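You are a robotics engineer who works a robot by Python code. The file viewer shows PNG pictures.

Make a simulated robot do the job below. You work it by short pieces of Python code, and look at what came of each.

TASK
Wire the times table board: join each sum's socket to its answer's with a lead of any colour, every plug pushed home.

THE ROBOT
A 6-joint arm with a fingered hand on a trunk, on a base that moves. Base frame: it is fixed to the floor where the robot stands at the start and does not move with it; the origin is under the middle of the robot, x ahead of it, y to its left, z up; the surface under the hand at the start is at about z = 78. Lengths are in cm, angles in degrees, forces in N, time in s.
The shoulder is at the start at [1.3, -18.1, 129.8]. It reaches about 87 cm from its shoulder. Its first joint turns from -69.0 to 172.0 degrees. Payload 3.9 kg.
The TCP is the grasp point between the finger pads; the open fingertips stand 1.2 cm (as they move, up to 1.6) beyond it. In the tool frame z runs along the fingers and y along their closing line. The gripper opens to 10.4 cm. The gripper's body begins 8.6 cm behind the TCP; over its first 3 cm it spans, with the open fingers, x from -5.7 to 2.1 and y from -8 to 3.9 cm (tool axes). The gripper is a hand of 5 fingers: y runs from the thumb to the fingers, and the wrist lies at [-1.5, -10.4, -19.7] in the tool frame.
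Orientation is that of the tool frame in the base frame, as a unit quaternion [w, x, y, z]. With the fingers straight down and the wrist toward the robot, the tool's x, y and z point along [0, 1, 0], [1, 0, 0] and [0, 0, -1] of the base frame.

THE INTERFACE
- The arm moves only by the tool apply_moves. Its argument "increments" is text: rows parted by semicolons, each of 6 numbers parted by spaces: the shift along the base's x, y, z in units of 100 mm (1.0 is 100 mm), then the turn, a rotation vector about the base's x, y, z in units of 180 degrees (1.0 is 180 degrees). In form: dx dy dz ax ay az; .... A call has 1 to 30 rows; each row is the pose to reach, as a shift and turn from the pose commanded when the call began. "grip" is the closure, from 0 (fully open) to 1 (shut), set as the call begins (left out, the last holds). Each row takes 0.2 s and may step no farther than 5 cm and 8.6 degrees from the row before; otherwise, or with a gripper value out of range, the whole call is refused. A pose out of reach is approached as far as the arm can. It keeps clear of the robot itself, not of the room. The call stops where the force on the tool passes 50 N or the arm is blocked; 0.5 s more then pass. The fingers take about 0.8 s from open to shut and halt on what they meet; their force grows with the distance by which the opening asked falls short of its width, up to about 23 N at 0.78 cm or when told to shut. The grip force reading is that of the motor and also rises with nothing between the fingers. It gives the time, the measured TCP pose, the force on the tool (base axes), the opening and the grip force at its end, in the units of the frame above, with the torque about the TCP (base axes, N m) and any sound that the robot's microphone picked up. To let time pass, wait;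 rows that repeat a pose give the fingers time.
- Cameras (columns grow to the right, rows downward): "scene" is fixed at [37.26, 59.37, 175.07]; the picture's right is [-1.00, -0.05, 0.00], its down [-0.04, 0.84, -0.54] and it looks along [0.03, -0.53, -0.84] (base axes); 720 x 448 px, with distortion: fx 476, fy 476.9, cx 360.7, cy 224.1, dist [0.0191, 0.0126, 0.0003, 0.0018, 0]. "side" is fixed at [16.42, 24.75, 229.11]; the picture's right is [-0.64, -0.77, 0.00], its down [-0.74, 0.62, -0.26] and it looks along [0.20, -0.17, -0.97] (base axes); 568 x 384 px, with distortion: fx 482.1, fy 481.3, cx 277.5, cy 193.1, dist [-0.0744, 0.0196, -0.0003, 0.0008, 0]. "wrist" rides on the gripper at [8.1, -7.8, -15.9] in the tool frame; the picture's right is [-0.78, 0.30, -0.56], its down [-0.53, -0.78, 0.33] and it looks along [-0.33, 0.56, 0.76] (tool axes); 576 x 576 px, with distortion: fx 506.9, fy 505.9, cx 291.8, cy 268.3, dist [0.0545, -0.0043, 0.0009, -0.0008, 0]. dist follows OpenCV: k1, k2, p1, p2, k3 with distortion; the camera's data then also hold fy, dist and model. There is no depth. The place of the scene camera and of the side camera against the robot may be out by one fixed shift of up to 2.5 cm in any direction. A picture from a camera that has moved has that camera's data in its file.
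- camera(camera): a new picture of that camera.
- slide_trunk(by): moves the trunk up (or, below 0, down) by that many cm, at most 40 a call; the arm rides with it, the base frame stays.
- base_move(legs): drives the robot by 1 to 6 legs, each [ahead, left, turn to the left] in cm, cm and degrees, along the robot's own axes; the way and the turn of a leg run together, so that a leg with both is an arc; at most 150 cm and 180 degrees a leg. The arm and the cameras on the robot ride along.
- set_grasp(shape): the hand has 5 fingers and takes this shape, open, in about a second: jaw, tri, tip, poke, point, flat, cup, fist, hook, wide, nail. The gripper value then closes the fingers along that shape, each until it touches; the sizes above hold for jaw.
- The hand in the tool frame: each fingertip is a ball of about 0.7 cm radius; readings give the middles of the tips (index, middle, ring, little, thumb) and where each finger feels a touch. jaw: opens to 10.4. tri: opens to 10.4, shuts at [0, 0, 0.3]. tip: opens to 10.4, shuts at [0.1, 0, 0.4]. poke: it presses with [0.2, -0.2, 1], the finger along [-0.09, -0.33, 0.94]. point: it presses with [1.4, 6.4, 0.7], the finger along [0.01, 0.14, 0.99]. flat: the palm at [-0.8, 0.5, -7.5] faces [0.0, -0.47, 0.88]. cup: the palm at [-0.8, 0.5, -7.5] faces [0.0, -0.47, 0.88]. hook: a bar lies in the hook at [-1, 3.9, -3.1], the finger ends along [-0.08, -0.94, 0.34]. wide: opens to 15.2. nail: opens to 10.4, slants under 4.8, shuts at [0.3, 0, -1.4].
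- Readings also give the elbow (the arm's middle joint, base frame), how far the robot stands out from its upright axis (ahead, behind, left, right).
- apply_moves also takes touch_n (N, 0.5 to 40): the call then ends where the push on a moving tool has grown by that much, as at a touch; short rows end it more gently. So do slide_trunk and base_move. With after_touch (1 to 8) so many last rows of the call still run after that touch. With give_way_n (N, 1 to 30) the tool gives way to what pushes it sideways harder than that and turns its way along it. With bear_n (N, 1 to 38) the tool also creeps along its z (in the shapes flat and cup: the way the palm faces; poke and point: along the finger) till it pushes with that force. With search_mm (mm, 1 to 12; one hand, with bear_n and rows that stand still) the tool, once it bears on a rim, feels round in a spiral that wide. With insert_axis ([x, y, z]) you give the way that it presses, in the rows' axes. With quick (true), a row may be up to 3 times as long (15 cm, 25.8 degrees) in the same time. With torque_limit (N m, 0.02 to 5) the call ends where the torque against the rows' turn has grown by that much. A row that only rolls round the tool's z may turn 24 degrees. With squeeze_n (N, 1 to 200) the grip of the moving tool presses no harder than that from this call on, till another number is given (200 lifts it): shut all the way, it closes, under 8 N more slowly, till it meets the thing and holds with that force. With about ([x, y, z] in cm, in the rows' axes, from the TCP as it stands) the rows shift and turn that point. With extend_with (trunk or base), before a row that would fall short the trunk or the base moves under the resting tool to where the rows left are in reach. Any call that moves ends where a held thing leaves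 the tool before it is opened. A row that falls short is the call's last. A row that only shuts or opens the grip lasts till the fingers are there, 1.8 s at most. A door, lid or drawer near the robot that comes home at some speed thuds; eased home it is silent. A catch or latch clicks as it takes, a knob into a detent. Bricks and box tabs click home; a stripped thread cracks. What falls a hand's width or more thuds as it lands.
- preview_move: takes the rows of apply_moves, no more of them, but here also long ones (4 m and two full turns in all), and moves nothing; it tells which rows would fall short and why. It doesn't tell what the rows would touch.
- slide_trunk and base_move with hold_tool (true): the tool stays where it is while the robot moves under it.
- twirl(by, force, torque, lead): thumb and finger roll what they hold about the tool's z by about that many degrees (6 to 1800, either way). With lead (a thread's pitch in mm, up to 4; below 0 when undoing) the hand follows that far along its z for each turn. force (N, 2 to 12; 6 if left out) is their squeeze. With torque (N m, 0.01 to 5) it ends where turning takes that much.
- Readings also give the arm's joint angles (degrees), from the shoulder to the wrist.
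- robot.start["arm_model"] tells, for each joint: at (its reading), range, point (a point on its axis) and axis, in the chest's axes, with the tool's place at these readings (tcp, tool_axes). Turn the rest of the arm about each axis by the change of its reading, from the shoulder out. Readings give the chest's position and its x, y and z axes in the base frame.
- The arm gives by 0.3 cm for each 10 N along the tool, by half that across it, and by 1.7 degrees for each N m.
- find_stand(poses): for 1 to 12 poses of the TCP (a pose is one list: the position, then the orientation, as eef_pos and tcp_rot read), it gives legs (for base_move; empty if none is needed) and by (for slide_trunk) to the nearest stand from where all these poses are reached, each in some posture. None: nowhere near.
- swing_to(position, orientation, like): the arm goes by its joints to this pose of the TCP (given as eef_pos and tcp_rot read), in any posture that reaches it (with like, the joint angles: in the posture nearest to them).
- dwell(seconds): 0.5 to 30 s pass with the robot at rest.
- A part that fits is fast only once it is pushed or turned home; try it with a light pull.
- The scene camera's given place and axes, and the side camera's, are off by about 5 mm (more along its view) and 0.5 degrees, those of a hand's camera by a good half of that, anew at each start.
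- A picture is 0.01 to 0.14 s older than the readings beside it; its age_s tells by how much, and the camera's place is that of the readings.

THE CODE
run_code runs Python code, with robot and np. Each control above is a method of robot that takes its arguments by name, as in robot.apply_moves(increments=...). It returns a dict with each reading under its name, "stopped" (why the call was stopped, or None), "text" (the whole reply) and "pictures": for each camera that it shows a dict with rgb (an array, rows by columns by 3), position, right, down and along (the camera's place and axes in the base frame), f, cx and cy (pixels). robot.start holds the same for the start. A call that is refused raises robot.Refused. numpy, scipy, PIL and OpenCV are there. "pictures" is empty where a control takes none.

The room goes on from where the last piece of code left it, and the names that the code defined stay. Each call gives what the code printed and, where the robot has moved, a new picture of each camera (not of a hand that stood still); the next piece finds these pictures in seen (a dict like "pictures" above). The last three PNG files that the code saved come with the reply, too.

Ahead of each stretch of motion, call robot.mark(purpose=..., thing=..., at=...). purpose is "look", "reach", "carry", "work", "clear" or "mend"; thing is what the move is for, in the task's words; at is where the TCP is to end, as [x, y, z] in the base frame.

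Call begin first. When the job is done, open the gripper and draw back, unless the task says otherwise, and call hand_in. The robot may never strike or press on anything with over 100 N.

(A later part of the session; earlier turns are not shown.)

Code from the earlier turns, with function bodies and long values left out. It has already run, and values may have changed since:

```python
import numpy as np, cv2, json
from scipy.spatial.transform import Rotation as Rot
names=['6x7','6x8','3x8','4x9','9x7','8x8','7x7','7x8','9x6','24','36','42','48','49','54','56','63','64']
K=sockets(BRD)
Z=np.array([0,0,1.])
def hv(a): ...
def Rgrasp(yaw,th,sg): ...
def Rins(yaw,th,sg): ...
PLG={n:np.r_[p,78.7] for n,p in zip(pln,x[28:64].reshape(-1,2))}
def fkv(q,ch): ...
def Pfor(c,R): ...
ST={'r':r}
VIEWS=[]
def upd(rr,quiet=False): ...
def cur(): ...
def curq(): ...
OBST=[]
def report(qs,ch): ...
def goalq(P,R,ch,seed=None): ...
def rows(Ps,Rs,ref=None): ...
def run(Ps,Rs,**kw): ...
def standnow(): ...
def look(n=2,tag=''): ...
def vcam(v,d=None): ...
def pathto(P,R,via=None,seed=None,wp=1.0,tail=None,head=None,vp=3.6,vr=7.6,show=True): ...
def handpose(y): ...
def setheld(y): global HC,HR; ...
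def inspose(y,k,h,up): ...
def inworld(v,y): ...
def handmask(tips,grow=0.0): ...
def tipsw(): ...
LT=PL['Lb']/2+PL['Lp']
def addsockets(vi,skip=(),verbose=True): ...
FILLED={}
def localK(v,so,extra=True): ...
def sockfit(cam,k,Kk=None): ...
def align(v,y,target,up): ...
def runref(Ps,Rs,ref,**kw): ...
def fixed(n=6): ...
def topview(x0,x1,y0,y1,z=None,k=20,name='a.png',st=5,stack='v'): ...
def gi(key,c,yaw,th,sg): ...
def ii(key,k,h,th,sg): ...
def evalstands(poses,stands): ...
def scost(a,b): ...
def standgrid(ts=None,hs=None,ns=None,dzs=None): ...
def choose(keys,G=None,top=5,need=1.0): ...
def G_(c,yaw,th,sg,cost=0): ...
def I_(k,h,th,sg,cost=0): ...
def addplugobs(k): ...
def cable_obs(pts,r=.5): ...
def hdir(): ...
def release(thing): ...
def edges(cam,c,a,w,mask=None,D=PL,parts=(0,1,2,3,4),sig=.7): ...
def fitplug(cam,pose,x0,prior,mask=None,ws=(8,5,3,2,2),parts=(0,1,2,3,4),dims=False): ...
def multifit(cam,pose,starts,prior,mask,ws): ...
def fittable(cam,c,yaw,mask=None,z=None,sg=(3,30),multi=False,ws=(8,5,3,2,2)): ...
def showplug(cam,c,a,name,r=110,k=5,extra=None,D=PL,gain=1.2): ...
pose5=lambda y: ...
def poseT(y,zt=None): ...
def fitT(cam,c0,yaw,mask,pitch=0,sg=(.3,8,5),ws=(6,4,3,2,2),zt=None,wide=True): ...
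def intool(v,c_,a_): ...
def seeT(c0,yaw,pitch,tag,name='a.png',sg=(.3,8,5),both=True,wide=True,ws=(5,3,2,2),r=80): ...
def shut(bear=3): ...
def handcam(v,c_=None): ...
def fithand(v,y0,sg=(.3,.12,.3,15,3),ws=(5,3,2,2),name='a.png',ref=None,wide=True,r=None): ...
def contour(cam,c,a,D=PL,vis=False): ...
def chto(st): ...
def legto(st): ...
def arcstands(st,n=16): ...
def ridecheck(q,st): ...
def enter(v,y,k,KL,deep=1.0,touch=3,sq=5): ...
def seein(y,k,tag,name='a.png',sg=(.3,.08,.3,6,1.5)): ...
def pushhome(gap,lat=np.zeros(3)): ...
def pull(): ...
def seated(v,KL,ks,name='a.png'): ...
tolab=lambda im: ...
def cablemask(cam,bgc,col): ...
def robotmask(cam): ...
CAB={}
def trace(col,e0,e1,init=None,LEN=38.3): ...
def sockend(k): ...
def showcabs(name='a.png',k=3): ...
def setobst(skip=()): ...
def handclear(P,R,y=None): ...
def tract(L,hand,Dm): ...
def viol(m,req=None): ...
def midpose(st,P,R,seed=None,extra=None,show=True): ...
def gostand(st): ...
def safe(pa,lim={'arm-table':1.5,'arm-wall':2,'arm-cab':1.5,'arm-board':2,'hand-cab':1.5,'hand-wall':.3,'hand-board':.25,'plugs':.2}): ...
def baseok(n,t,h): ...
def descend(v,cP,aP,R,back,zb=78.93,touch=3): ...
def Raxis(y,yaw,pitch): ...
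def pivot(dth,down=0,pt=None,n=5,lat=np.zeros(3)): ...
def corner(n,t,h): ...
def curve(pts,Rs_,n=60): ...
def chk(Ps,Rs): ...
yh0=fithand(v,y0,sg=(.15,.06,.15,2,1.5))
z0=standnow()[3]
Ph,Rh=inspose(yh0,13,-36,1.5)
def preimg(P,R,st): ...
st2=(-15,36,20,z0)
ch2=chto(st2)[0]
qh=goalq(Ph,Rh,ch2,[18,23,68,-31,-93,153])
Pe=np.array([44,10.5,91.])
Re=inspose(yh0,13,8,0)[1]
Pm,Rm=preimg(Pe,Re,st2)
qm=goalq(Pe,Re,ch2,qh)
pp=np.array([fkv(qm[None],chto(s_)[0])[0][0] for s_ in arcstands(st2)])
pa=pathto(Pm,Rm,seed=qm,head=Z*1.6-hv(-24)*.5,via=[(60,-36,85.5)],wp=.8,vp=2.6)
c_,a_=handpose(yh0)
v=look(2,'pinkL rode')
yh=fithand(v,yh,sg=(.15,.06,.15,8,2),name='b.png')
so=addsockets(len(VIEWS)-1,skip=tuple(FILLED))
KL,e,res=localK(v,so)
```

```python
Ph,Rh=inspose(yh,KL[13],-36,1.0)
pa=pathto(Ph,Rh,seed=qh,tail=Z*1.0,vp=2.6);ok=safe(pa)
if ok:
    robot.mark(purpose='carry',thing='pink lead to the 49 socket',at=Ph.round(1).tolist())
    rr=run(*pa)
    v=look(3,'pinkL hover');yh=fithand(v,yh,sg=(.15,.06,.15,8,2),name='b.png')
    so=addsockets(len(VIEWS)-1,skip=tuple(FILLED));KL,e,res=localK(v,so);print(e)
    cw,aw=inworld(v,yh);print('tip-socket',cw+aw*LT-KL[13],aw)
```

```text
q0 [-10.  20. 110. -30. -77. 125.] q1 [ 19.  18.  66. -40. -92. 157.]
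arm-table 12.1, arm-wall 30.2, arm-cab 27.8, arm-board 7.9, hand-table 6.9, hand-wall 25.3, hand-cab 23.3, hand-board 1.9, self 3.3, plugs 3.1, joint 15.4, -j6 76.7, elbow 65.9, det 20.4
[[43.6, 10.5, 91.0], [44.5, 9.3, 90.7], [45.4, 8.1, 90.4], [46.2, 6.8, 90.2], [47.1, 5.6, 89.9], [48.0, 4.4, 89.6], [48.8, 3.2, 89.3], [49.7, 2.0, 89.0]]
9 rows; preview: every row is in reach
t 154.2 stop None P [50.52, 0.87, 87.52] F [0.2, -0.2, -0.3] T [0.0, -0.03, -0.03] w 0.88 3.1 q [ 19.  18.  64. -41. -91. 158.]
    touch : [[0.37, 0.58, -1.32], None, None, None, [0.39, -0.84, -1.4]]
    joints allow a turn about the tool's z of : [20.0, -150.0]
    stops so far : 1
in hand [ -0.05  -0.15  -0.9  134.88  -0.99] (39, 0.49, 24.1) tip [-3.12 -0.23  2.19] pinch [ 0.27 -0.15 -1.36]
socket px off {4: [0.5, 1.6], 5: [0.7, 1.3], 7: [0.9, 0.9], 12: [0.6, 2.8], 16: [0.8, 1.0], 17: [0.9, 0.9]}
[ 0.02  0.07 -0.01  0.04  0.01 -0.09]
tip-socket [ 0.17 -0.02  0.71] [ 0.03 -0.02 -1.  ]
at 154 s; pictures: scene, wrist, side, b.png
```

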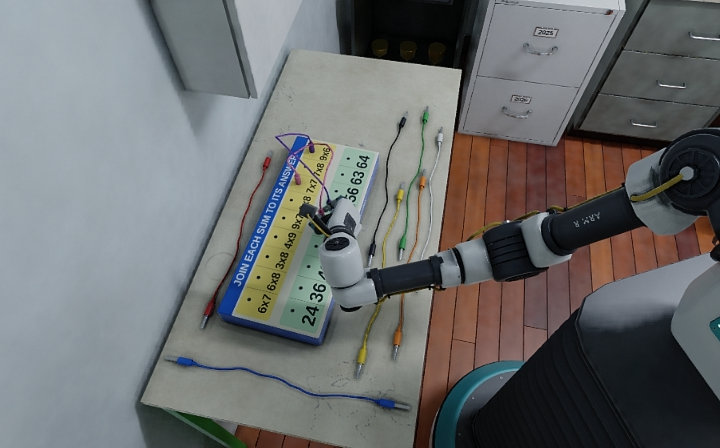

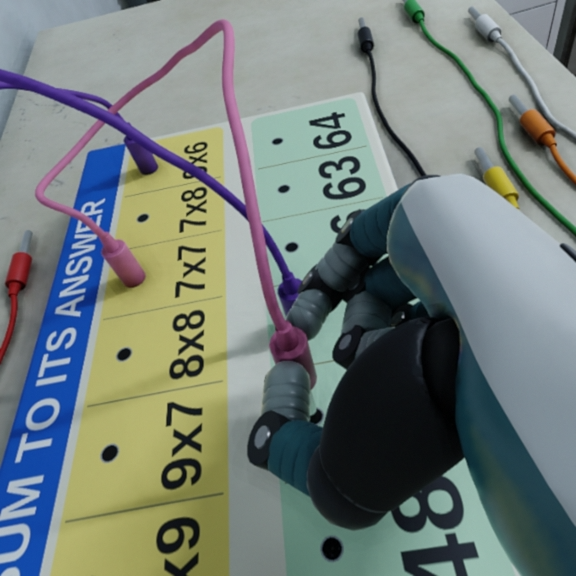

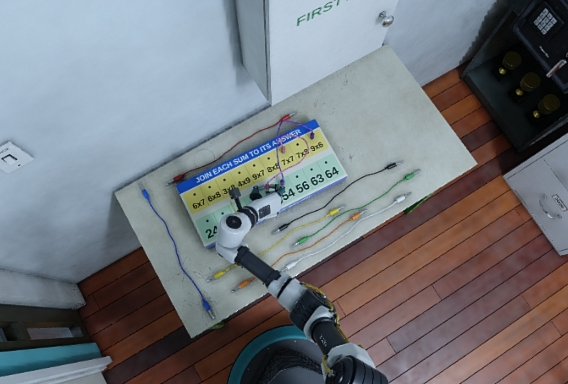

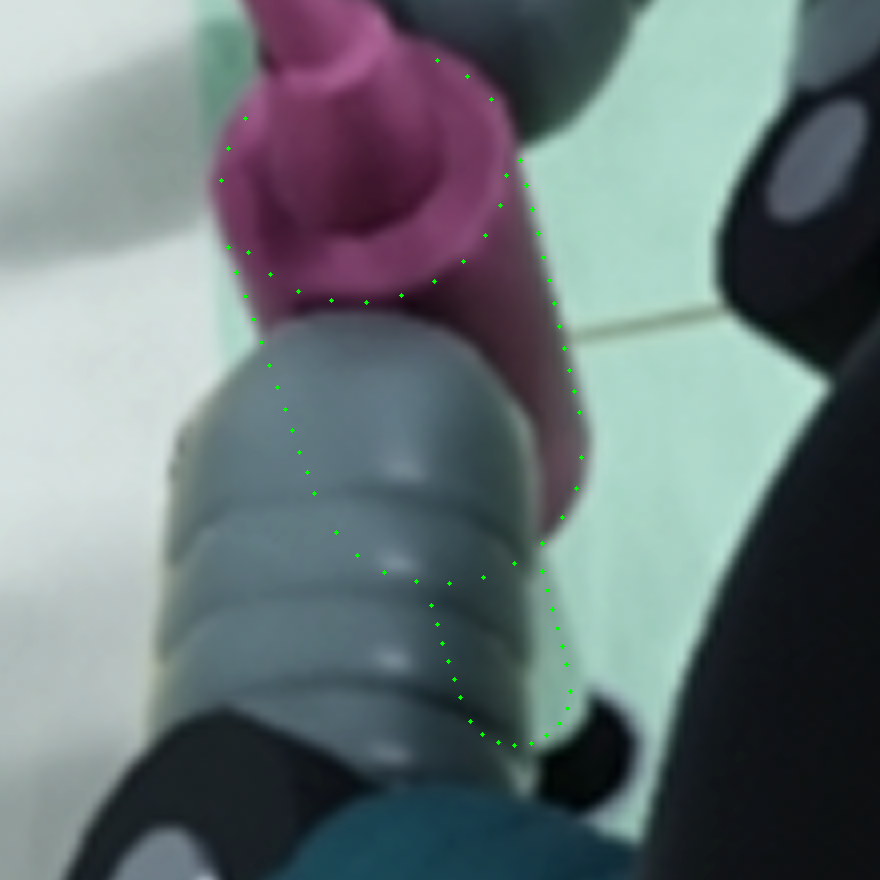

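```python
rr=enter(v,yh,13,KL,deep=1.0)
y3=seein(yh,13,'pinkL in')
for d in (8,13):
    Ps,Rs=pivot(d);print(d,handclear(Ps[-1]-Z*2.5,Rs[-1]));chk(Ps[-1:]-Z*2.5,Rs[-1:])
```

```text
t 157.3 stop None P [50.42, 0.73, 85.95] F [-0.1, 0.4, 1.7] T [0.02, 0.02, 0.01] w 0.89 3.2 q [ 20.  17.  61. -40. -89. 158.]
    touch : [[0.45, 0.64, -1.16], None, None, None, [0.24, -0.73, -1.3]]
    joints allow a turn about the tool's z of : [20.0, -150.0]
    stops so far : 1
below touch pose [0.05 0.3  0.9 ]
in hand [  0.01  -0.17  -0.96 135.51  -1.08] (42, 0.3, 29.8) tip [-3.09 -0.26  2.09] pinch [ 0.26 -0.19 -1.33]
tip-socket [ 0.01  0.06 -0.85] axis [-0.01  0.   -1.  ] gap under body 2.15 n 5
8 [ 5.54 23.81  0.52  1.13  2.71]
arm-table 10.0, arm-wall 27.9, arm-cab 26.0, arm-board 5.5, hand-table 1.7, hand-wall 23.8, hand-cab 21.4, hand-board -3.4, self 4.0, plugs 1.1, joint 18.3, -j6 88.8, elbow 55.2, det 37.8
hand [ 5.54 23.81  0.52  1.13  2.71] q end [ 23.  18.  55. -34. -89. 154.]
13 [ 5.84 22.44  0.82  1.09  2.5 ]
arm-table 11.3, arm-wall 26.9, arm-cab 24.6, arm-board 6.5, hand-table 1.7, hand-wall 22.4, hand-cab 20.1, hand-board -3.3, self 4.4, plugs 1.1, joint 22.7, -j6 91.0, elbow 54.7, det 37.1
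hand [ 5.84 22.44  0.82  1.09  2.5 ] q end [ 25.  19.  55. -30. -91. 149.]
at 157 s; pictures: scene, wrist, side, a.png
```

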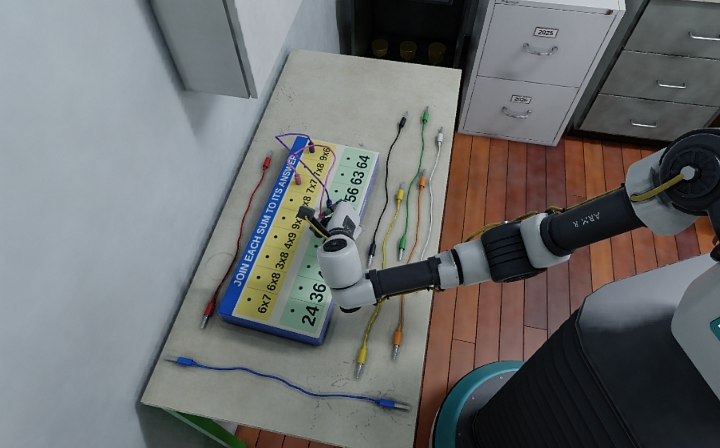

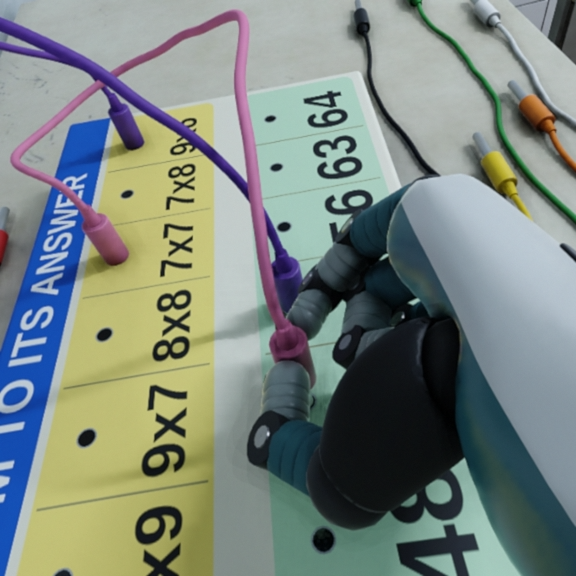

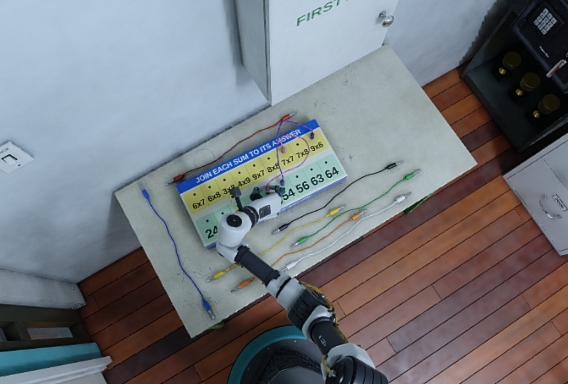

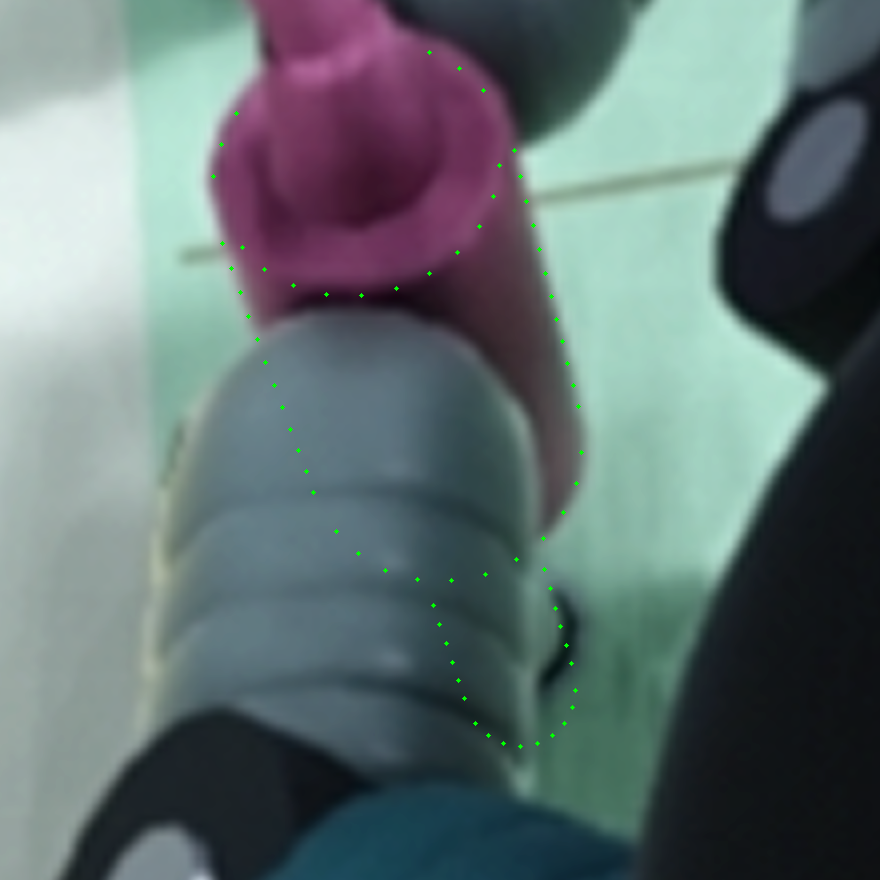

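```python
def pull():
    Pa,Ra=cur();F=np.array(ST['r']['contact_force']);up=Z*(F[2]+4)/16.5+np.r_[F[:2],0]/60
    rr=upd(robot.apply_moves(increments=rows([Pa+up*.5,Pa+up,Pa+up],[Ra]*3)));F=rr['contact_force'][2]
    if F>-1.5:
        Pb=cur()[0];rr=upd(robot.apply_moves(increments=rows([Pb+Z*(F+4)/15]*2,[Ra]*2)))
    print('pull moved',(cur()[0]-Pa).round(2),'F',rr['contact_force']);return rr
Ps,Rs=pivot(12,down=.25,n=4)
robot.mark(purpose='work',thing='push the plug home in the 49 socket',at=(Ps[-1]-Z*2.3).round(1).tolist())
rr=run(Ps,Rs,touch_n=8)
if not rr['stopped']:
    ok=pushhome(2.0);print(ok,handclear(*cur()))
    if ok: rr=pull()
```

```text
t 158.6 stop None P [50.21, 1.11, 85.53] F [-0.6, 0.5, 2.4] T [0.04, 0.01, 0.01] w 0.9 3.3 q [ 24.  19.  61. -30. -95. 147.]
    touch : [[0.39, 0.64, -1.26], None, None, None, [0.29, -0.73, -1.43]]
    joints allow a turn about the tool's z of : [30.0, -300.0]
    stops so far : 1
t 161.9 stop None P [50.23, 0.96, 83.51] F [-2.9, 5.6, 13.0] T [0.03, -0.03, -0.01] w 0.97 20.1 q [ 24.  18.  55. -31. -91. 150.]
    touch : [[0.24, 0.57, -0.93], None, None, None, [0.21, -0.91, -0.85]]
    joints allow a turn about the tool's z of : [30.0, -140.0]
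    stops so far : 1
t 162.6 stop None P [50.25, 0.96, 83.23] F [-3.9, 5.7, 13.7] T [0.02, -0.05, 0.0] w 0.97 20.1 q [ 25.  18.  54. -31. -91. 150.]
    touch : [[0.15, 0.54, -0.85], None, None, None, [0.19, -0.77, -0.87]]
    joints allow a turn about the tool's z of : [30.0, -140.0]
    heard : snap
    stops so far : 1
t 163.2 stop None P [50.25, 0.96, 83.21] F [-3.1, 4.7, 16.7] T [0.05, -0.03, 0.03] w 1.0 19.8 q [ 25.  18.  54. -31. -91. 150.]
    touch : [[0.26, 0.52, -0.97], None, None, None, [0.23, -0.83, -0.95]]
    joints allow a turn about the tool's z of : [30.0, -140.0]
    stops so far : 1
pushed 2.32 heard [None, 'snap', None]
True [ 5.69 22.62  0.67  1.18  2.58]
t 163.9 stop None P [50.11, 1.18, 83.37] F [-1.8, 2.7, -2.4] T [-0.09, -0.05, -0.03] w 0.8 19.9 q [ 24.  18.  56. -31. -92. 149.]
    touch : [[0.31, 0.54, -0.88], None, None, None, [0.22, -0.92, -0.96]]
    joints allow a turn about the tool's z of : [30.0, -140.0]
    stops so far : 1
pull moved [-0.14  0.22  0.16] F [-1.8, 2.7, -2.4]
at 164 s; pictures: scene, wrist, side
```

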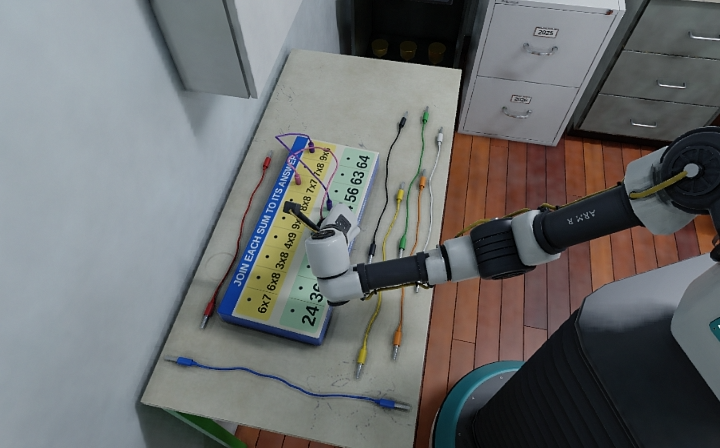

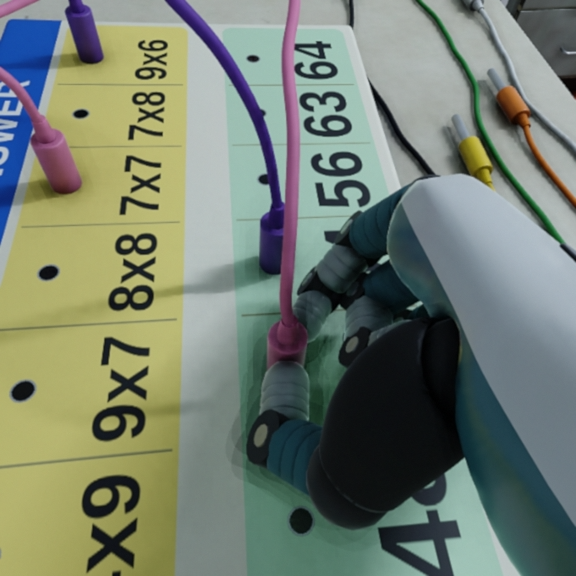

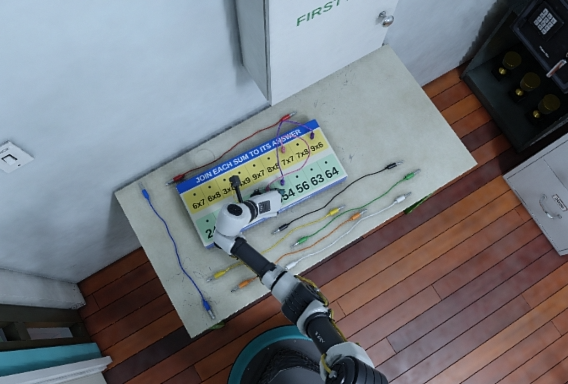

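```python
FILLED[13]='pink';setheld(None);fixed()
trace('purple',sockend(8),sockend(14));trace('pink',sockend(6),sockend(13));showcabs(k=3);setobst()
print(CAB['pink'][::3].round(1).tolist());print(CAB['purple'][::3].round(1).tolist())
def scan(k,cfgs=((1,31),(1,45),(-1,58),(-1,68)),hs=range(-90,106,15),up=1.4):
    for sg,th in cfgs:
        print(names[k],'P' if sg>0 else 'M',th,' '.join('%d:%.1f/%.1f'%(h,*handclear(Pfor(K[k]+Z*up,Rins(h,th,sg)),Rins(h,th,sg))[3:]) for h in hs))
for k in(7,15,5):scan(k)
```

```text
purple cost 6 top [58.  -9.4 98.1]
pink cost 33 top [47.8 -3.7 94.8]
[[57.1, -10.8, 85.8], [57.0, -12.1, 88.0], [56.5, -14.7, 89.3], [54.9, -16.2, 90.0], [52.3, -16.1, 90.2], [49.8, -14.9, 90.5], [48.2, -12.9, 90.9], [47.3, -10.6, 91.7], [47.1, -8.3, 93.0], [47.3, -6.0, 94.3], [47.8, -3.7, 94.8], [48.5, -1.4, 94.2], [49.2, 0.3, 92.6], [49.7, 1.2, 90.3], [50.0, 1.5, 87.6]]
[[54.8, -21.0, 85.8], [55.1, -20.7, 88.3], [56.2, -19.8, 90.4], [57.7, -18.5, 92.0], [59.5, -17.0, 93.2], [60.6, -15.2, 94.6], [60.5, -13.3, 96.3], [59.6, -11.3, 97.7], [58.0, -9.4, 98.1], [56.1, -7.5, 97.5], [54.1, -6.0, 96.3], [52.2, -4.9, 94.7], [50.6, -4.2, 92.7], [49.5, -3.8, 90.3], [49.0, -3.7, 87.6]]
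7x8 P 31 -90:-0.2/-2.2 -75:0.0/-3.1 -60:-0.9/-2.6 -45:-0.6/-2.8 -30:-1.0/-1.5 -15:-0.2/-1.0 0:-0.5/-0.7 15:-1.0/-1.2 30:-0.6/-0.5 45:-1.2/-1.7 60:-0.6/-0.9 75:0.6/-0.3 90:-0.2/-0.6 105:0.0/-0.9
7x8 P 45 -90:0.8/-0.7 -75:0.8/-1.4 -60:-0.0/-0.8 -45:-0.1/-1.0 -30:-1.1/-1.7 -15:-0.3/-1.4 0:-0.5/-0.8 15:-0.7/-1.0 30:0.0/-1.3 45:-0.0/-1.2 60:0.5/-0.8 75:1.3/-0.5 90:0.8/-0.4 105:0.8/-1.1
7x8 M 58 -90:-0.6/-0.5 -75:0.8/-1.1 -60:0.6/-1.1 -45:-0.3/-2.0 -30:-0.3/-2.0 -15:-0.5/-1.6 0:-1.0/-1.8 15:-0.1/-1.4 30:0.1/-1.1 45:-0.5/-0.6 60:-0.9/-1.6 75:-1.1/-1.1 90:-0.6/-0.8 105:0.8/-0.8
7x8 M 68 -90:-0.3/-0.5 -75:0.9/-0.9 -60:1.2/-1.4 -45:0.3/-2.3 -30:-0.2/-2.1 -15:-0.5/-1.1 0:-0.8/-0.7 15:0.1/-0.6 30:0.2/-0.9 45:-0.5/-0.9 60:-0.9/-1.0 75:-0.6/-1.4 90:-0.3/-0.7 105:0.9/-0.6
56 P 31 -90:-0.2/-1.7 -75:0.0/-0.6 -60:-0.9/-0.3 -45:-0.6/0.5 -30:-1.0/0.8 -15:0.2/1.5 0:0.6/1.6 15:1.4/1.6 30:2.3/1.4 45:3.0/1.2 60:3.6/0.7 75:3.2/-0.6 90:2.2/-1.7 105:2.9/-2.1
56 P 45 -90:0.8/-1.4 -75:0.8/-0.8 -60:-0.0/-0.8 -45:-0.1/-0.8 -30:-1.1/-0.5 -15:0.1/-0.2 0:0.5/-0.2 15:1.3/-0.1 30:2.2/0.1 45:3.0/0.1 60:3.5/-0.2 75:3.9/-1.3 90:3.5/-1.3 105:3.2/-1.3
56 M 58 -90:-0.6/-1.6 -75:0.8/-2.0 -60:0.6/-2.0 -45:-0.3/-0.7 -30:-0.3/-0.3 -15:-0.5/0.7 0:0.3/1.3 15:1.4/0.7 30:2.5/0.1 45:3.2/-0.4 60:3.6/-1.3 75:3.3/-1.4 90:2.9/-1.0 105:3.2/-0.8
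56 M 68 -90:-0.3/-2.1 -75:0.9/-1.9 -60:1.2/-2.3 -45:0.3/-1.7 -30:-0.2/-0.5 -15:-0.5/0.1 0:0.2/0.2 15:1.3/-0.4 30:2.3/-1.1 45:3.2/-1.5 60:3.6/-1.3 75:3.2/-1.4 90:3.0/-0.8 105:3.3/-1.3
8x8 P 31 -90:2.9/0.4 -75:2.0/-2.1 -60:1.3/-2.9 -45:1.6/-1.6 -30:0.8/-2.9 -15:-0.2/-3.2 0:-0.5/-2.7 15:-1.0/-1.9 30:-0.6/-1.8 45:-1.2/-1.3 60:-0.6/-3.2 75:0.6/-2.0 90:-0.2/-1.0 105:0.0/-0.8
8x8 P 45 -90:3.5/0.0 -75:3.2/-1.8 -60:2.8/-3.0 -45:1.7/-2.9 -30:0.7/-2.4 -15:-0.3/-1.4 0:-0.5/-0.7 15:-0.7/-0.1 30:0.0/0.0 45:-0.0/-0.7 60:0.5/-2.9 75:1.3/-2.7 90:0.8/-0.4 105:0.8/-0.0
8x8 M 58 -90:2.9/3.3 -75:3.2/3.5 -60:2.3/2.0 -45:1.7/1.1 -30:0.8/-0.1 -15:0.2/-1.2 0:-1.0/-2.3 15:-0.1/-3.4 30:0.1/-3.0 45:-0.5/-2.7 60:-0.9/-1.2 75:-1.1/-1.3 90:-0.6/-0.6 105:0.8/0.0
8x8 M 68 -90:3.0/3.3 -75:3.3/2.9 -60:2.5/2.1 -45:1.6/1.7 -30:0.8/0.5 -15:-0.1/-0.8 0:-0.8/-1.7 15:0.1/-2.5 30:0.2/-2.2 45:-0.5/-1.5 60:-0.9/-0.5 75:-0.6/-0.3 90:-0.3/0.7 105:0.9/1.2
at 164 s; pictures: a.png
```

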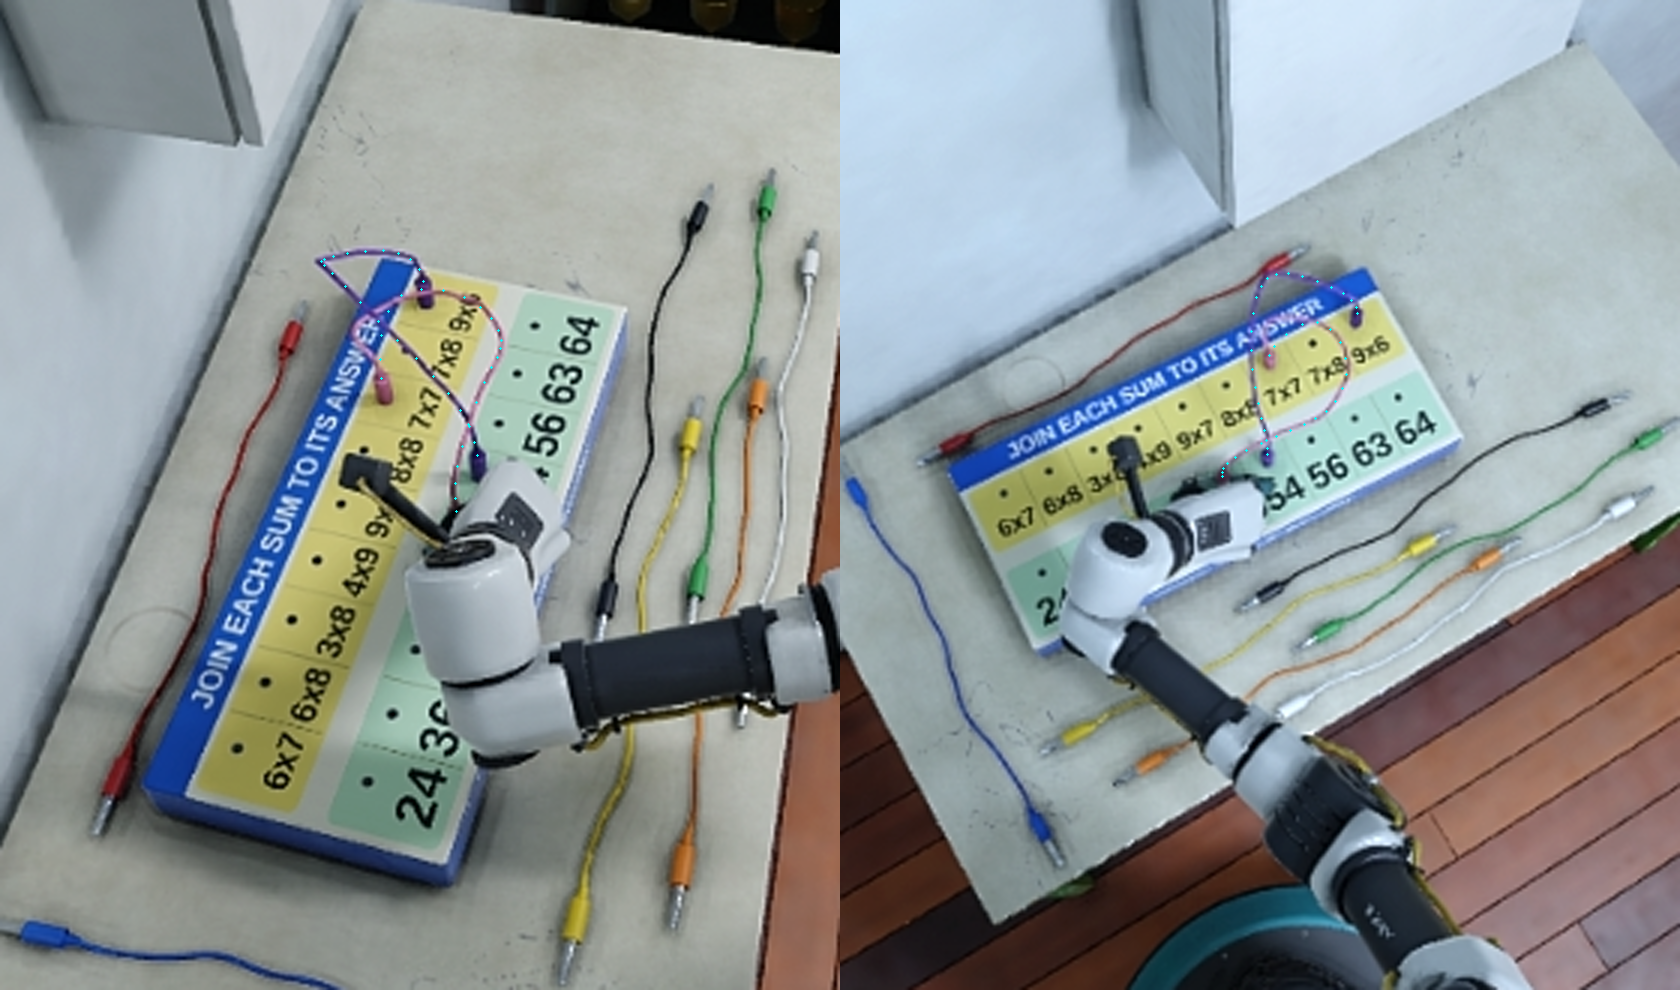

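```python
print([(i,v_.get('tag')) for i,v_ in enumerate(VIEWS)][-16:])
iv=[i for i,v_ in enumerate(VIEWS) if v_.get('tag')=='pink seated'][0];cam=vcam(VIEWS[iv])
yR,qq=fitT(cam,PLG['red R'],-99,np.zeros((576,576),bool),0,(.5,8,6));cR,aR=poseT(yR);print(yR,qq);showplug(cam,cR,aR,'a.png',70,6)
for sg,ths in((1,(0,10,20,31)),(-1,(10,20,30,36,40,44))):
    for th in ths:
        print(sg,th,[(dy,handclear(Pfor(np.r_[cR[:2],78.93]-aR*.7,Rgrasp(yR[2]+dy,th,sg)),Rgrasp(yR[2]+dy,th,sg))[1:].round(1).tolist()) for dy in(-10,-5,0,5)])
for up in(1.3,1.7):
  for th in(50,58,66,74):
    print(up,th,' '.join('%d:%.2f'%(h,handclear(Pfor(K[7]+Z*up,Rins(h,th,-1)),Rins(h,th,-1))[3]) for h in range(5,45,4)))
```

```text
[(36, 'pulled'), (37, 'after A5'), (38, 'pre pink R'), (39, 'shut pink R'), (40, 'pinkcarry'), (41, 'pinkhover'), (42, 'pink in'), (43, 'pink pivot'), (44, 'pink seated'), (45, 'after 7x7'), (46, 'pinkL pre'), (47, 'pinkL held'), (48, 'pinkL up'), (49, 'pinkL rode'), (50, 'pinkL hover'), (51, 'pinkL in')]
[ 66.8  -20.48 -99.19  -0.95] (79, 0.3, 65.2)
1 0 [(-10, [-2.7, 0.1, 6.7, 6.8]), (-5, [-2.7, 0.0, 6.4, 6.6]), (0, [-3.5, 0.1, 6.2, 6.5]), (5, [-4.2, 0.1, 6.1, 6.4])]
1 10 [(-10, [-3.1, 0.1, 6.9, 7.2]), (-5, [-3.0, 0.1, 6.7, 7.0]), (0, [-3.5, 0.0, 6.4, 6.7]), (5, [-4.0, 0.0, 6.2, 6.4])]
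1 20 [(-10, [-3.5, 0.2, 7.2, 7.8]), (-5, [-3.3, 0.1, 6.9, 7.5]), (0, [-3.6, 0.0, 6.6, 7.2]), (5, [-3.7, -0.0, 6.4, 6.9])]
1 31 [(-10, [-3.9, 0.2, 7.1, 8.0]), (-5, [-3.6, 0.1, 7.0, 7.6]), (0, [-3.6, -0.0, 6.6, 7.3]), (5, [-3.5, -0.1, 6.3, 6.9])]
-1 10 [(-10, [1.3, 0.8, 5.1, -1.4]), (-5, [1.3, 0.7, 4.8, -1.4]), (0, [1.3, 0.7, 4.5, -1.3]), (5, [1.3, 0.7, 4.3, -1.1])]
-1 20 [(-10, [1.2, 0.8, 4.3, -0.6]), (-5, [1.2, 0.7, 4.3, -0.8]), (0, [1.3, 0.7, 4.4, -1.1]), (5, [1.3, 0.6, 4.2, -1.4])]
-1 30 [(-10, [1.1, 0.9, 3.5, 1.0]), (-5, [1.2, 0.7, 3.2, 0.5]), (0, [1.3, 0.6, 3.1, 0.1]), (5, [1.4, 0.5, 3.0, -0.2])]
-1 36 [(-10, [1.1, 0.9, 3.2, 2.2]), (-5, [1.2, 0.7, 2.8, 1.7]), (0, [1.3, 0.6, 2.4, 1.2]), (5, [1.4, 0.5, 2.1, 0.8])]
-1 40 [(-10, [1.1, 0.7, 3.1, 2.8]), (-5, [1.1, 0.7, 2.6, 2.1]), (0, [1.3, 0.6, 2.0, 1.4]), (5, [1.4, 0.5, 1.7, 0.7])]
-1 44 [(-10, [1.1, -0.5, 3.1, 3.0]), (-5, [1.1, -0.5, 2.4, 2.2]), (0, [1.3, -0.5, 1.8, 1.5]), (5, [1.4, -0.5, 1.2, 0.8])]
1.3 50 5:-1.20 9:-0.87 13:-0.51 17:-0.18 21:-0.13 25:-0.09 29:-0.02 33:-0.23 37:-0.37 41:-0.41
1.3 58 5:-0.96 9:-0.61 13:-0.26 17:-0.08 21:-0.08 25:-0.01 29:0.10 33:0.07 37:-0.16 41:-0.36
1.3 66 5:-0.63 9:-0.30 13:0.04 17:0.02 21:0.05 25:0.13 29:0.25 33:0.01 37:-0.22 41:-0.39
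1.3 74 5:-0.30 9:0.03 13:0.16 17:0.17 21:0.23 25:0.33 29:0.30 33:0.08 37:-0.11 41:-0.25
1.7 50 5:-0.97 9:-0.77 13:-0.45 17:-0.12 21:-0.13 25:-0.09 29:0.01 33:0.04 37:-0.17 41:-0.37
1.7 58 5:-0.69 9:-0.45 13:-0.14 17:-0.01 21:-0.01 25:0.05 29:0.16 33:0.01 37:-0.23 41:-0.42
1.7 66 5:-0.39 9:-0.12 13:0.16 17:0.14 21:0.17 25:0.25 29:0.28 33:0.04 37:-0.18 41:-0.35
1.7 74 5:-0.09 9:0.20 13:0.32 17:0.33 21:0.38 25:0.48 29:0.42 33:0.22 37:0.05 41:-0.08
at 164 s; pictures: a.png
```

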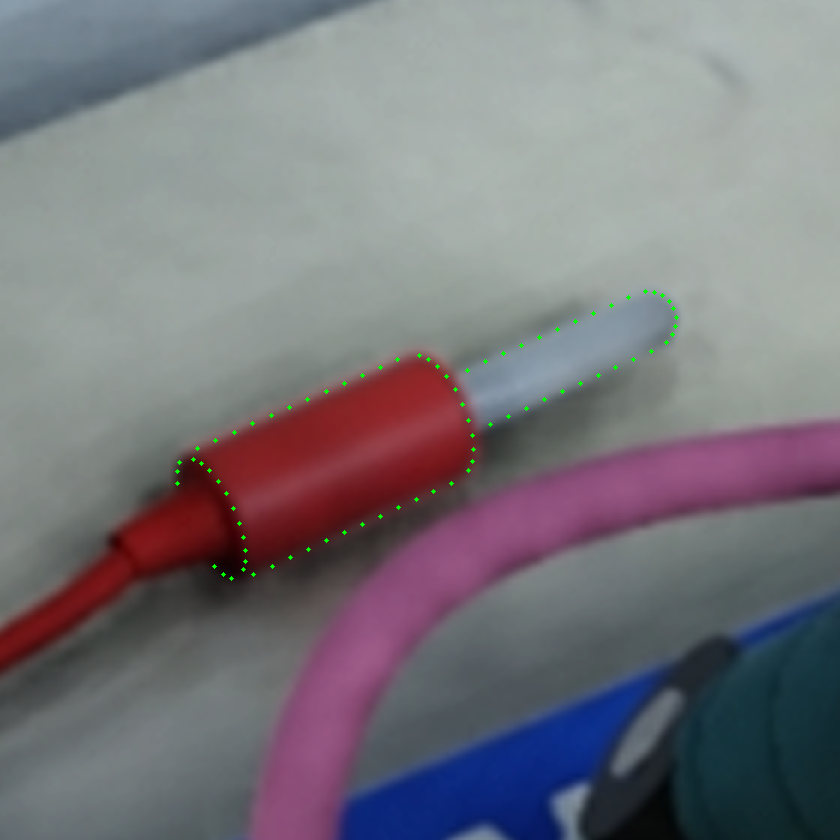

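```python
def hc(c,yaw,th,sg,back=.7,roll=0):
    R=Rgrasp(yaw,th,sg)
    if roll:R=Rot.from_rotvec(hv(yaw)*np.radians(roll)).as_matrix()@R
    return handclear(Pfor(np.r_[c[:2],78.93]-hv(yaw)*back,R),R)
cB=PLG['black L']
for sg,ths in((1,(10,20,31)),(-1,(20,30,40,48))):
    for th in ths:
        print('black L',sg,th,[(dy,round(float(hc(cB,81+dy,th,sg,0)[2]),1)) for dy in(-40,-30,-20,-10,0)])
cL=PLG['red L']
for th in(30,40,48,55):
    for back in(0,.7,1.0):
        print('red L backwards',th,back,[(dy,hc(cL,-99+dy,th,-1,back)[:3].round(1).tolist()) for dy in(-10,0,10,20)])
```

```text
black L 1 10 [(-40, -0.5), (-30, -1.1), (-20, -1.4), (-10, -1.7), (0, -1.8)]
black L 1 20 [(-40, -0.3), (-30, -0.9), (-20, -1.3), (-10, -1.6), (0, -1.8)]
black L 1 31 [(-40, -0.1), (-30, -0.7), (-20, -1.2), (-10, -1.6), (0, -1.8)]
black L -1 20 [(-40, 0.1), (-30, -0.3), (-20, -0.7), (-10, -1.0), (0, -1.2)]
black L -1 30 [(-40, 0.2), (-30, -0.2), (-20, -0.6), (-10, -0.9), (0, -1.2)]
black L -1 40 [(-40, 0.3), (-30, -0.2), (-20, -0.5), (-10, -0.9), (0, -1.2)]
black L -1 48 [(-40, 0.3), (-30, -0.1), (-20, -1.3), (-10, -1.7), (0, -1.7)]
red L backwards 30 0 [(-10, [0.2, 0.8, -1.4]), (0, [0.2, 1.0, -1.7]), (10, [0.2, 1.2, -2.0]), (20, [0.2, 1.7, -2.0])]
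red L backwards 30 0.7 [(-10, [0.2, 0.7, -1.0]), (0, [0.2, 1.0, -1.5]), (10, [0.2, 1.4, -1.7]), (20, [0.2, 1.9, -2.3])]
red L backwards 30 1.0 [(-10, [0.2, 0.7, -0.7]), (0, [0.2, 1.0, -1.4]), (10, [0.2, 1.4, -1.7]), (20, [0.2, 2.0, -2.3])]
red L backwards 40 0 [(-10, [0.2, 0.8, -1.4]), (0, [0.2, 1.0, -1.5]), (10, [0.2, 1.3, -2.0]), (20, [0.2, 1.8, -2.2])]
red L backwards 40 0.7 [(-10, [0.2, 0.7, -0.9]), (0, [0.2, 1.0, -1.6]), (10, [0.2, 1.4, -1.6]), (20, [0.2, 2.0, -2.1])]
red L backwards 40 1.0 [(-10, [0.2, 0.6, -0.6]), (0, [0.2, 1.0, -1.3]), (10, [0.2, 1.5, -1.7]), (20, [0.2, 2.1, -1.8])]
red L backwards 48 0 [(-10, [0.2, 0.7, -1.4]), (0, [0.2, 1.0, -1.5]), (10, [0.2, 1.3, -1.6]), (20, [0.2, 1.9, -2.3])]
red L backwards 48 0.7 [(-10, [0.2, 0.6, -0.8]), (0, [0.2, 1.0, -1.5]), (10, [0.2, 1.5, -1.7]), (20, [0.2, 2.1, -1.8])]
red L backwards 48 1.0 [(-10, [0.2, 0.6, -0.5]), (0, [0.2, 1.0, -1.2]), (10, [0.2, 1.5, -1.7]), (20, [0.2, 2.2, -1.8])]
red L backwards 55 0 [(-10, [0.2, 0.7, -1.4]), (0, [0.2, 1.0, -1.5]), (10, [0.2, 1.4, -1.5]), (20, [0.2, 1.9, -2.2])]
red L backwards 55 0.7 [(-10, [0.2, 0.6, -0.7]), (0, [0.2, 1.0, -1.4]), (10, [0.2, 1.5, -1.7]), (20, [0.2, 2.2, -1.7])]
red L backwards 55 1.0 [(-10, [0.2, 0.5, -0.4]), (0, [0.2, 1.0, -1.1]), (10, [0.2, 1.5, -1.8]), (20, [0.2, 2.3, -1.8])]
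at 164 s; pictures: none, as the robot has not moved
```

```python
OB_ALL=list(OBST);OBST[:]=[o_ for o_ in OBST if o_[1]>0]
cW=np.r_[PLG['white L'][:2],78.93];cWR=np.array([23,-29.5,78.93])
G=standgrid(ts=np.arange(-28,62,7),hs=np.arange(-60,91,15),ns=(1,-6,-14,-22),dzs=(0,-9,-18))
ps=choose([[G_(cW,80,31,1,0),G_(cW,80,48,-1,1)],[I_(15,h,31,1,c) for h,c in((5,1),(15,0),(30,0),(45,0))],[G_(cWR,-130,48,-1,0)],[I_(7,25,62,-1,0)]],G,top=4)
```

```text
feasible stands 192
feasible stands 251
feasible stands 108
feasible stands 174
cost 17.0
     ([-14.0, 28.0, 15.0, 0.0], (('P', 31), 1.4, [-32, 24, 113, 20, -31, 45]))
     ([-14.0, 28.0, 15.0, 0.0], (('56', 5), 2.1, [4, 53, 61, 125, -52, -159]))
     ([-14.0, 28.0, 15.0, 0.0], (('M', 48), 2.0, [-23, 42, 77, -16, -73, 57]))
     ([-14.0, 28.0, 15.0, 0.0], (('7x8', 25), 2.9, [21, 33, 54, 1, -42, 87]))
cost 18.0
     ([-6.0, 35.0, 0.0, 0.0], (('P', 31), 1.4, [-34, 27, 117, 38, -34, 23]))
     ([-6.0, 35.0, 0.0, 0.0], (('56', 5), 2.2, [12, 45, 61, 112, -65, -159]))
     ([-6.0, 35.0, 0.0, 0.0], (('M', 48), 1.7, [-16, 38, 74, -24, -62, 46]))
     ([-6.0, 35.0, 0.0, 0.0], (('7x8', 25), 3.0, [23, 26, 59, 3, -43, 72]))
cost 18.7
     ([-22.0, 7.0, 30.0, 0.0], (('M', 48), 1.3, [17, 24, 69, 79, -100, -161]))
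     ([-22.0, 7.0, 30.0, 0.0], (('56', 15), 2.0, [8, 48, 63, 114, -46, -150]))
     ([-22.0, 7.0, 30.0, 0.0], (('M', 48), 2.0, [-13, 30, 82, -22, -95, 57]))
     ([-22.0, 7.0, 30.0, 0.0], (('7x8', 25), 3.0, [30, 28, 43, -16, -48, 104]))
cost 18.9
     ([-14.0, 35.0, 0.0, 0.0], (('P', 31), 2.2, [-19, 25, 108, 42, -42, 19]))
     ([-14.0, 35.0, 0.0, -9.0], (('56', 5), 2.2, [30, 43, 56, 100, -72, -148]))
     ([-14.0, 35.0, 0.0, -9.0], (('M', 48), 1.5, [-4, 43, 78, -16, -72, 33]))
     ([-14.0, 35.0, 0.0, -9.0], (('7x8', 25), 3.1, [43, 25, 45, 2, -47, 63]))
at 164 s; pictures: none, as the robot has not moved
```

```python
KEY={'wL':[G_(cW,80,31,1)],'56':[I_(15,h,31,1) for h in(5,15,25)],'wR':[G_(cWR,y,48,-1) for y in(-130,)],'7x8':[I_(7,25,62,-1)],
 'bL':[G_(np.array([36.2,4.3,78.93]),81,31,1)],'63':[I_(16,h,31,1) for h in(5,15,25)],'gL':[G_(np.r_[PLG['green L'][:2],78.93],80,31,1)],'64':[I_(17,h,31,1) for h in(5,15,25)],
 'gR':[G_(np.array([25,-38,78.93]),-125,48,-1)],'8x8M':[I_(5,h,55,-1) for h in(-33,-45)],'gRP':[G_(np.array([25,-38,78.93]),-125,31,1)],'8x8P':[I_(5,h,31,1) for h in(-33,-45,-60,-75)],
 'bR':[G_(np.array([31.5,-36,78.93]),-125,48,-1)],'9x7M':[I_(4,h,55,-1) for h in(-33,-45)]}
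def keytab(KEY,G):
    T={}
    for n,alts in KEY.items():
        T[n]=np.max([evalstands(a[2],G)[0].min(0) for a in alts],0)
    return T
G=np.array([standnow()]+[(n,t,h,z) for n in(-6,-10,-14,-18) for t in(18,24,30,36,42) for h in(-5,2,9,16,23) for z in(0,-8)],float)
T=keytab(KEY,G);print(' '*24,list(KEY))
first=np.min([T[n] for n in list(KEY)[:8]],0)
for j in [0]+list(np.argsort(-first)[:14]):print(G[j].round(0),[round(float(T[n][j]),1) for n in KEY])
```

```text
['wL', '56', 'wR', '7x8', 'bL', '63', 'gL', '64', 'gR', '8x8M', 'gRP', '8x8P', 'bR', '9x7M']
[-15.  36.  20.   0.] [-9.0, -9.0, 1.5, 1.5, -9.0, -9.0, -9.0, -9.0, 1.1, -9.0, -9.0, 0.7, -9.0, -9.0]
[-14.  30.   2.  -8.] [1.5, 2.2, 1.5, 3.3, 2.4, 2.5, 1.3, 1.4, 1.5, -9.0, -9.0, 2.1, 1.5, -9.0]
[-18.  24.   9.  -8.] [1.1, 2.2, 1.5, 3.3, 2.6, 2.6, 1.6, 2.6, 1.5, -9.0, -9.0, 2.1, 1.5, -9.0]
[-14.  24.   9.  -8.] [0.9, 2.2, 1.6, 3.1, 2.0, 2.6, 1.1, 2.1, 1.3, -9.0, -9.0, 2.1, 1.5, -9.0]
[-10.  30.  -5.  -8.] [0.8, 2.2, 1.5, 2.3, 2.1, 2.5, 1.8, 2.9, 1.5, -9.0, -9.0, 1.2, 1.5, -9.0]
[-6. 30. -5. -8.] [0.7, 2.2, 1.5, 1.9, 2.0, 2.6, 1.1, 3.2, 1.5, 1.1, -9.0, 1.1, 1.5, 0.7]
[-6. 30.  2.  0.] [1.4, 2.2, 1.7, 2.5, 2.1, 2.0, 1.4, 0.7, 1.6, 0.9, -9.0, 1.9, 1.5, 0.8]
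[-18.  18.  23.   0.] [0.7, 2.0, 2.0, 3.2, 2.2, 1.6, 1.6, 0.7, 1.9, -9.0, -9.0, 0.9, 1.7, -9.0]
[-10.  30.   2.  -8.] [1.2, 2.2, 1.6, 3.0, 1.7, 2.6, 0.7, 2.7, 1.5, 1.9, -9.0, 2.1, 1.5, 0.8]
[-10.  24.   9.  -8.] [0.6, 2.2, 0.7, 3.2, 1.5, 2.4, 0.6, 2.1, -9.0, 1.9, -9.0, 2.1, 1.5, 1.7]
[-14.  24.  16.   0.] [1.3, 1.8, 2.0, 3.4, 2.0, 1.6, 1.3, 0.5, 1.8, -9.0, -9.0, 1.2, 1.6, -9.0]
[-6. 30. -5.  0.] [0.4, 2.2, 1.5, 1.6, 1.6, 2.4, 2.2, 0.6, 1.5, -9.0, -9.0, 0.9, 1.5, -9.0]
[-18.  24.  16.  -8.] [1.2, 2.1, 0.6, 3.3, 1.4, 2.4, 0.3, 1.8, -9.0, -9.0, -9.0, 2.1, 1.5, -9.0]
[-14.  24.   9.   0.] [0.3, 2.2, 1.7, 2.7, 2.0, 2.5, 2.1, 1.0, 1.6, -9.0, -9.0, 1.6, 1.5, -9.0]
[-6. 36. -5. -8.] [0.7, 2.2, 1.5, 3.0, 1.4, 2.5, 0.2, 1.5, 1.5, 1.6, -9.0, 2.1, 1.5, 1.2]
at 164 s; pictures: none, as the robot has not moved
```

```python
KEY2={k_:v_ for k_,v_ in KEY.items() if k_ not in('gRP','8x8P')}
KEY2['8x8M']=[I_(5,h,55,-1) for h in(-28,-36)];KEY2['9x7M']=[I_(4,h,55,-1) for h in(-28,-36)]
for n in('56','63','64'):KEY2[n]=KEY2[n][:2]
G=np.array([(n,t,h,z) for n in(-5,-7,-9,-11,-13) for t in(26,28.5,31,33.5) for h in(-4,-1,2,5,8) for z in(0,-3,-6,-9)],float)
T=keytab(KEY2,G);print(' '*24,list(KEY2));al=np.min(list(T.values()),0)
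for j in list(np.argsort(-al)[:14]):print(G[j].round(0),[round(float(T[n][j]),1) for n in KEY2])
```

```text
['wL', '56', 'wR', '7x8', 'bL', '63', 'gL', '64', 'gR', '8x8M', 'bR', '9x7M']
[-9. 31. -1. -6.] [1.4, 2.2, 1.5, 2.6, 2.1, 2.5, 1.2, 2.2, 1.5, 1.7, 1.5, 1.3]
[-9. 28.  5. -3.] [1.5, 2.2, 1.7, 2.9, 1.9, 2.4, 1.1, 1.6, 1.6, 1.5, 1.5, 1.4]
[-9. 31. -4. -9.] [1.1, 2.2, 1.5, 2.5, 2.2, 2.6, 1.2, 3.2, 1.5, 1.5, 1.5, 1.2]
[-9. 28.  2. -6.] [1.4, 2.2, 1.6, 2.6, 1.9, 2.6, 1.1, 2.7, 1.5, 1.6, 1.5, 1.3]
[-7. 34. -4. -6.] [1.2, 2.2, 1.5, 2.6, 2.0, 2.5, 1.0, 1.6, 1.5, 1.6, 1.5, 1.1]
[-9. 31.  2. -3.] [1.5, 2.2, 1.6, 2.8, 2.1, 2.5, 1.2, 1.0, 1.5, 1.7, 1.5, 1.0]
[-9. 26.  8. -3.] [1.0, 2.0, 1.8, 3.0, 1.8, 1.9, 1.1, 1.7, 1.7, 1.4, 1.6, 1.3]
[-7. 28.  5. -3.] [1.4, 2.0, 1.8, 2.9, 1.7, 2.0, 0.9, 1.6, 1.7, 1.4, 1.5, 1.4]
[-11.  28.   5.  -6.] [1.4, 2.2, 1.6, 3.1, 1.8, 2.4, 0.9, 2.4, 1.6, 2.1, 1.5, 1.0]
[-7. 31. -4. -3.] [1.2, 2.2, 1.5, 2.0, 2.3, 2.5, 1.7, 1.4, 1.5, 1.0, 1.5, 0.9]
[-11.  28.   2.  -9.] [1.1, 2.2, 1.5, 2.9, 1.9, 2.6, 0.9, 2.8, 1.5, 1.9, 1.5, 1.3]
[-7. 31. -1. -6.] [1.3, 2.2, 1.6, 2.6, 1.8, 2.5, 0.9, 2.4, 1.5, 1.6, 1.5, 1.2]
[-7. 31.  2. -3.] [1.4, 2.2, 1.7, 2.8, 1.8, 2.5, 1.0, 1.3, 1.6, 1.6, 1.5, 0.9]
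[-7. 31. -4. -6.] [1.5, 2.2, 1.5, 2.2, 2.2, 2.5, 1.3, 2.5, 1.5, 1.4, 1.5, 0.9]
at 164 s; pictures: none, as the robot has not moved
```

```python
setobst();st=(-9,28.5,3.5,-4.5)
cg=np.r_[PLG['white L'][:2],78.93];Rg=Rgrasp(80,31,1);Ppre=Pfor(cg-hv(80)*.7,Rg)+Z*3
ch2=chto(st)[0];q1=goalq(Ppre,Rg,ch2);print(q1.round(),curq().round());report(q1[None],ch2)
mid,q1=midpose(st,Ppre,Rg,seed=q1);print(mid)
Pa,Ra=cur();hd=hdir()
for b,u in((2.6,1.4),(5,3),(8,5)):
    P=Pa-hd*b+Z*u;print(P,handclear(P,Ra))
```

```text
[-31.  21. 129.  25. -49.  35.] [ 25.  18.  54. -31. -91. 149.]
arm-table 12.1, arm-wall 53.9, arm-cab 42.5, arm-board 21.2, hand-table 3.1, hand-wall 44.3, hand-cab 39.5, hand-board 9.9, self 4.8, plugs 16.8, joint 14.6, -j6 48.9, elbow 129.4, det 10.8
mid  [-19.  28. 131.   1. -94. 101.] q1 [-31.  21. 129.  25. -49.  35.] cost 27.2
ride: arm-table 19.3, arm-wall 49.0, arm-cab 35.5, arm-board 22.2, hand-table 7.2, hand-wall 42.4, hand-cab 29.9, hand-board 9.7, self 6.6, plugs 15.2, joint 13.0, -j6 94.3, elbow 131.0, det 9.3 | base ok True max n -9.0 [[32.8, 15.7, 89.8], [31.9, 5.8, 89.8], [29.5, -3.8, 89.8]] [29.5 -3.8 85.2]
(array([32.84, 15.69, 89.77]), array([[ 0.86,  0.49,  0.15],
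       [ 0.42, -0.84,  0.35],
       [ 0.3 , -0.23, -0.93]]), array([-19.45,  27.92, 130.95,   1.27, -94.33, 101.23]))
[48.05  2.77 84.77] [ 7.25 24.83  2.23  2.2   2.99]
[46.15  4.24 86.37] [ 8.85 26.93  3.83  4.78  4.81]
[43.78  6.07 88.37] [10.85 29.56  5.83  8.16  7.57]
at 164 s; pictures: none, as the robot has not moved
```

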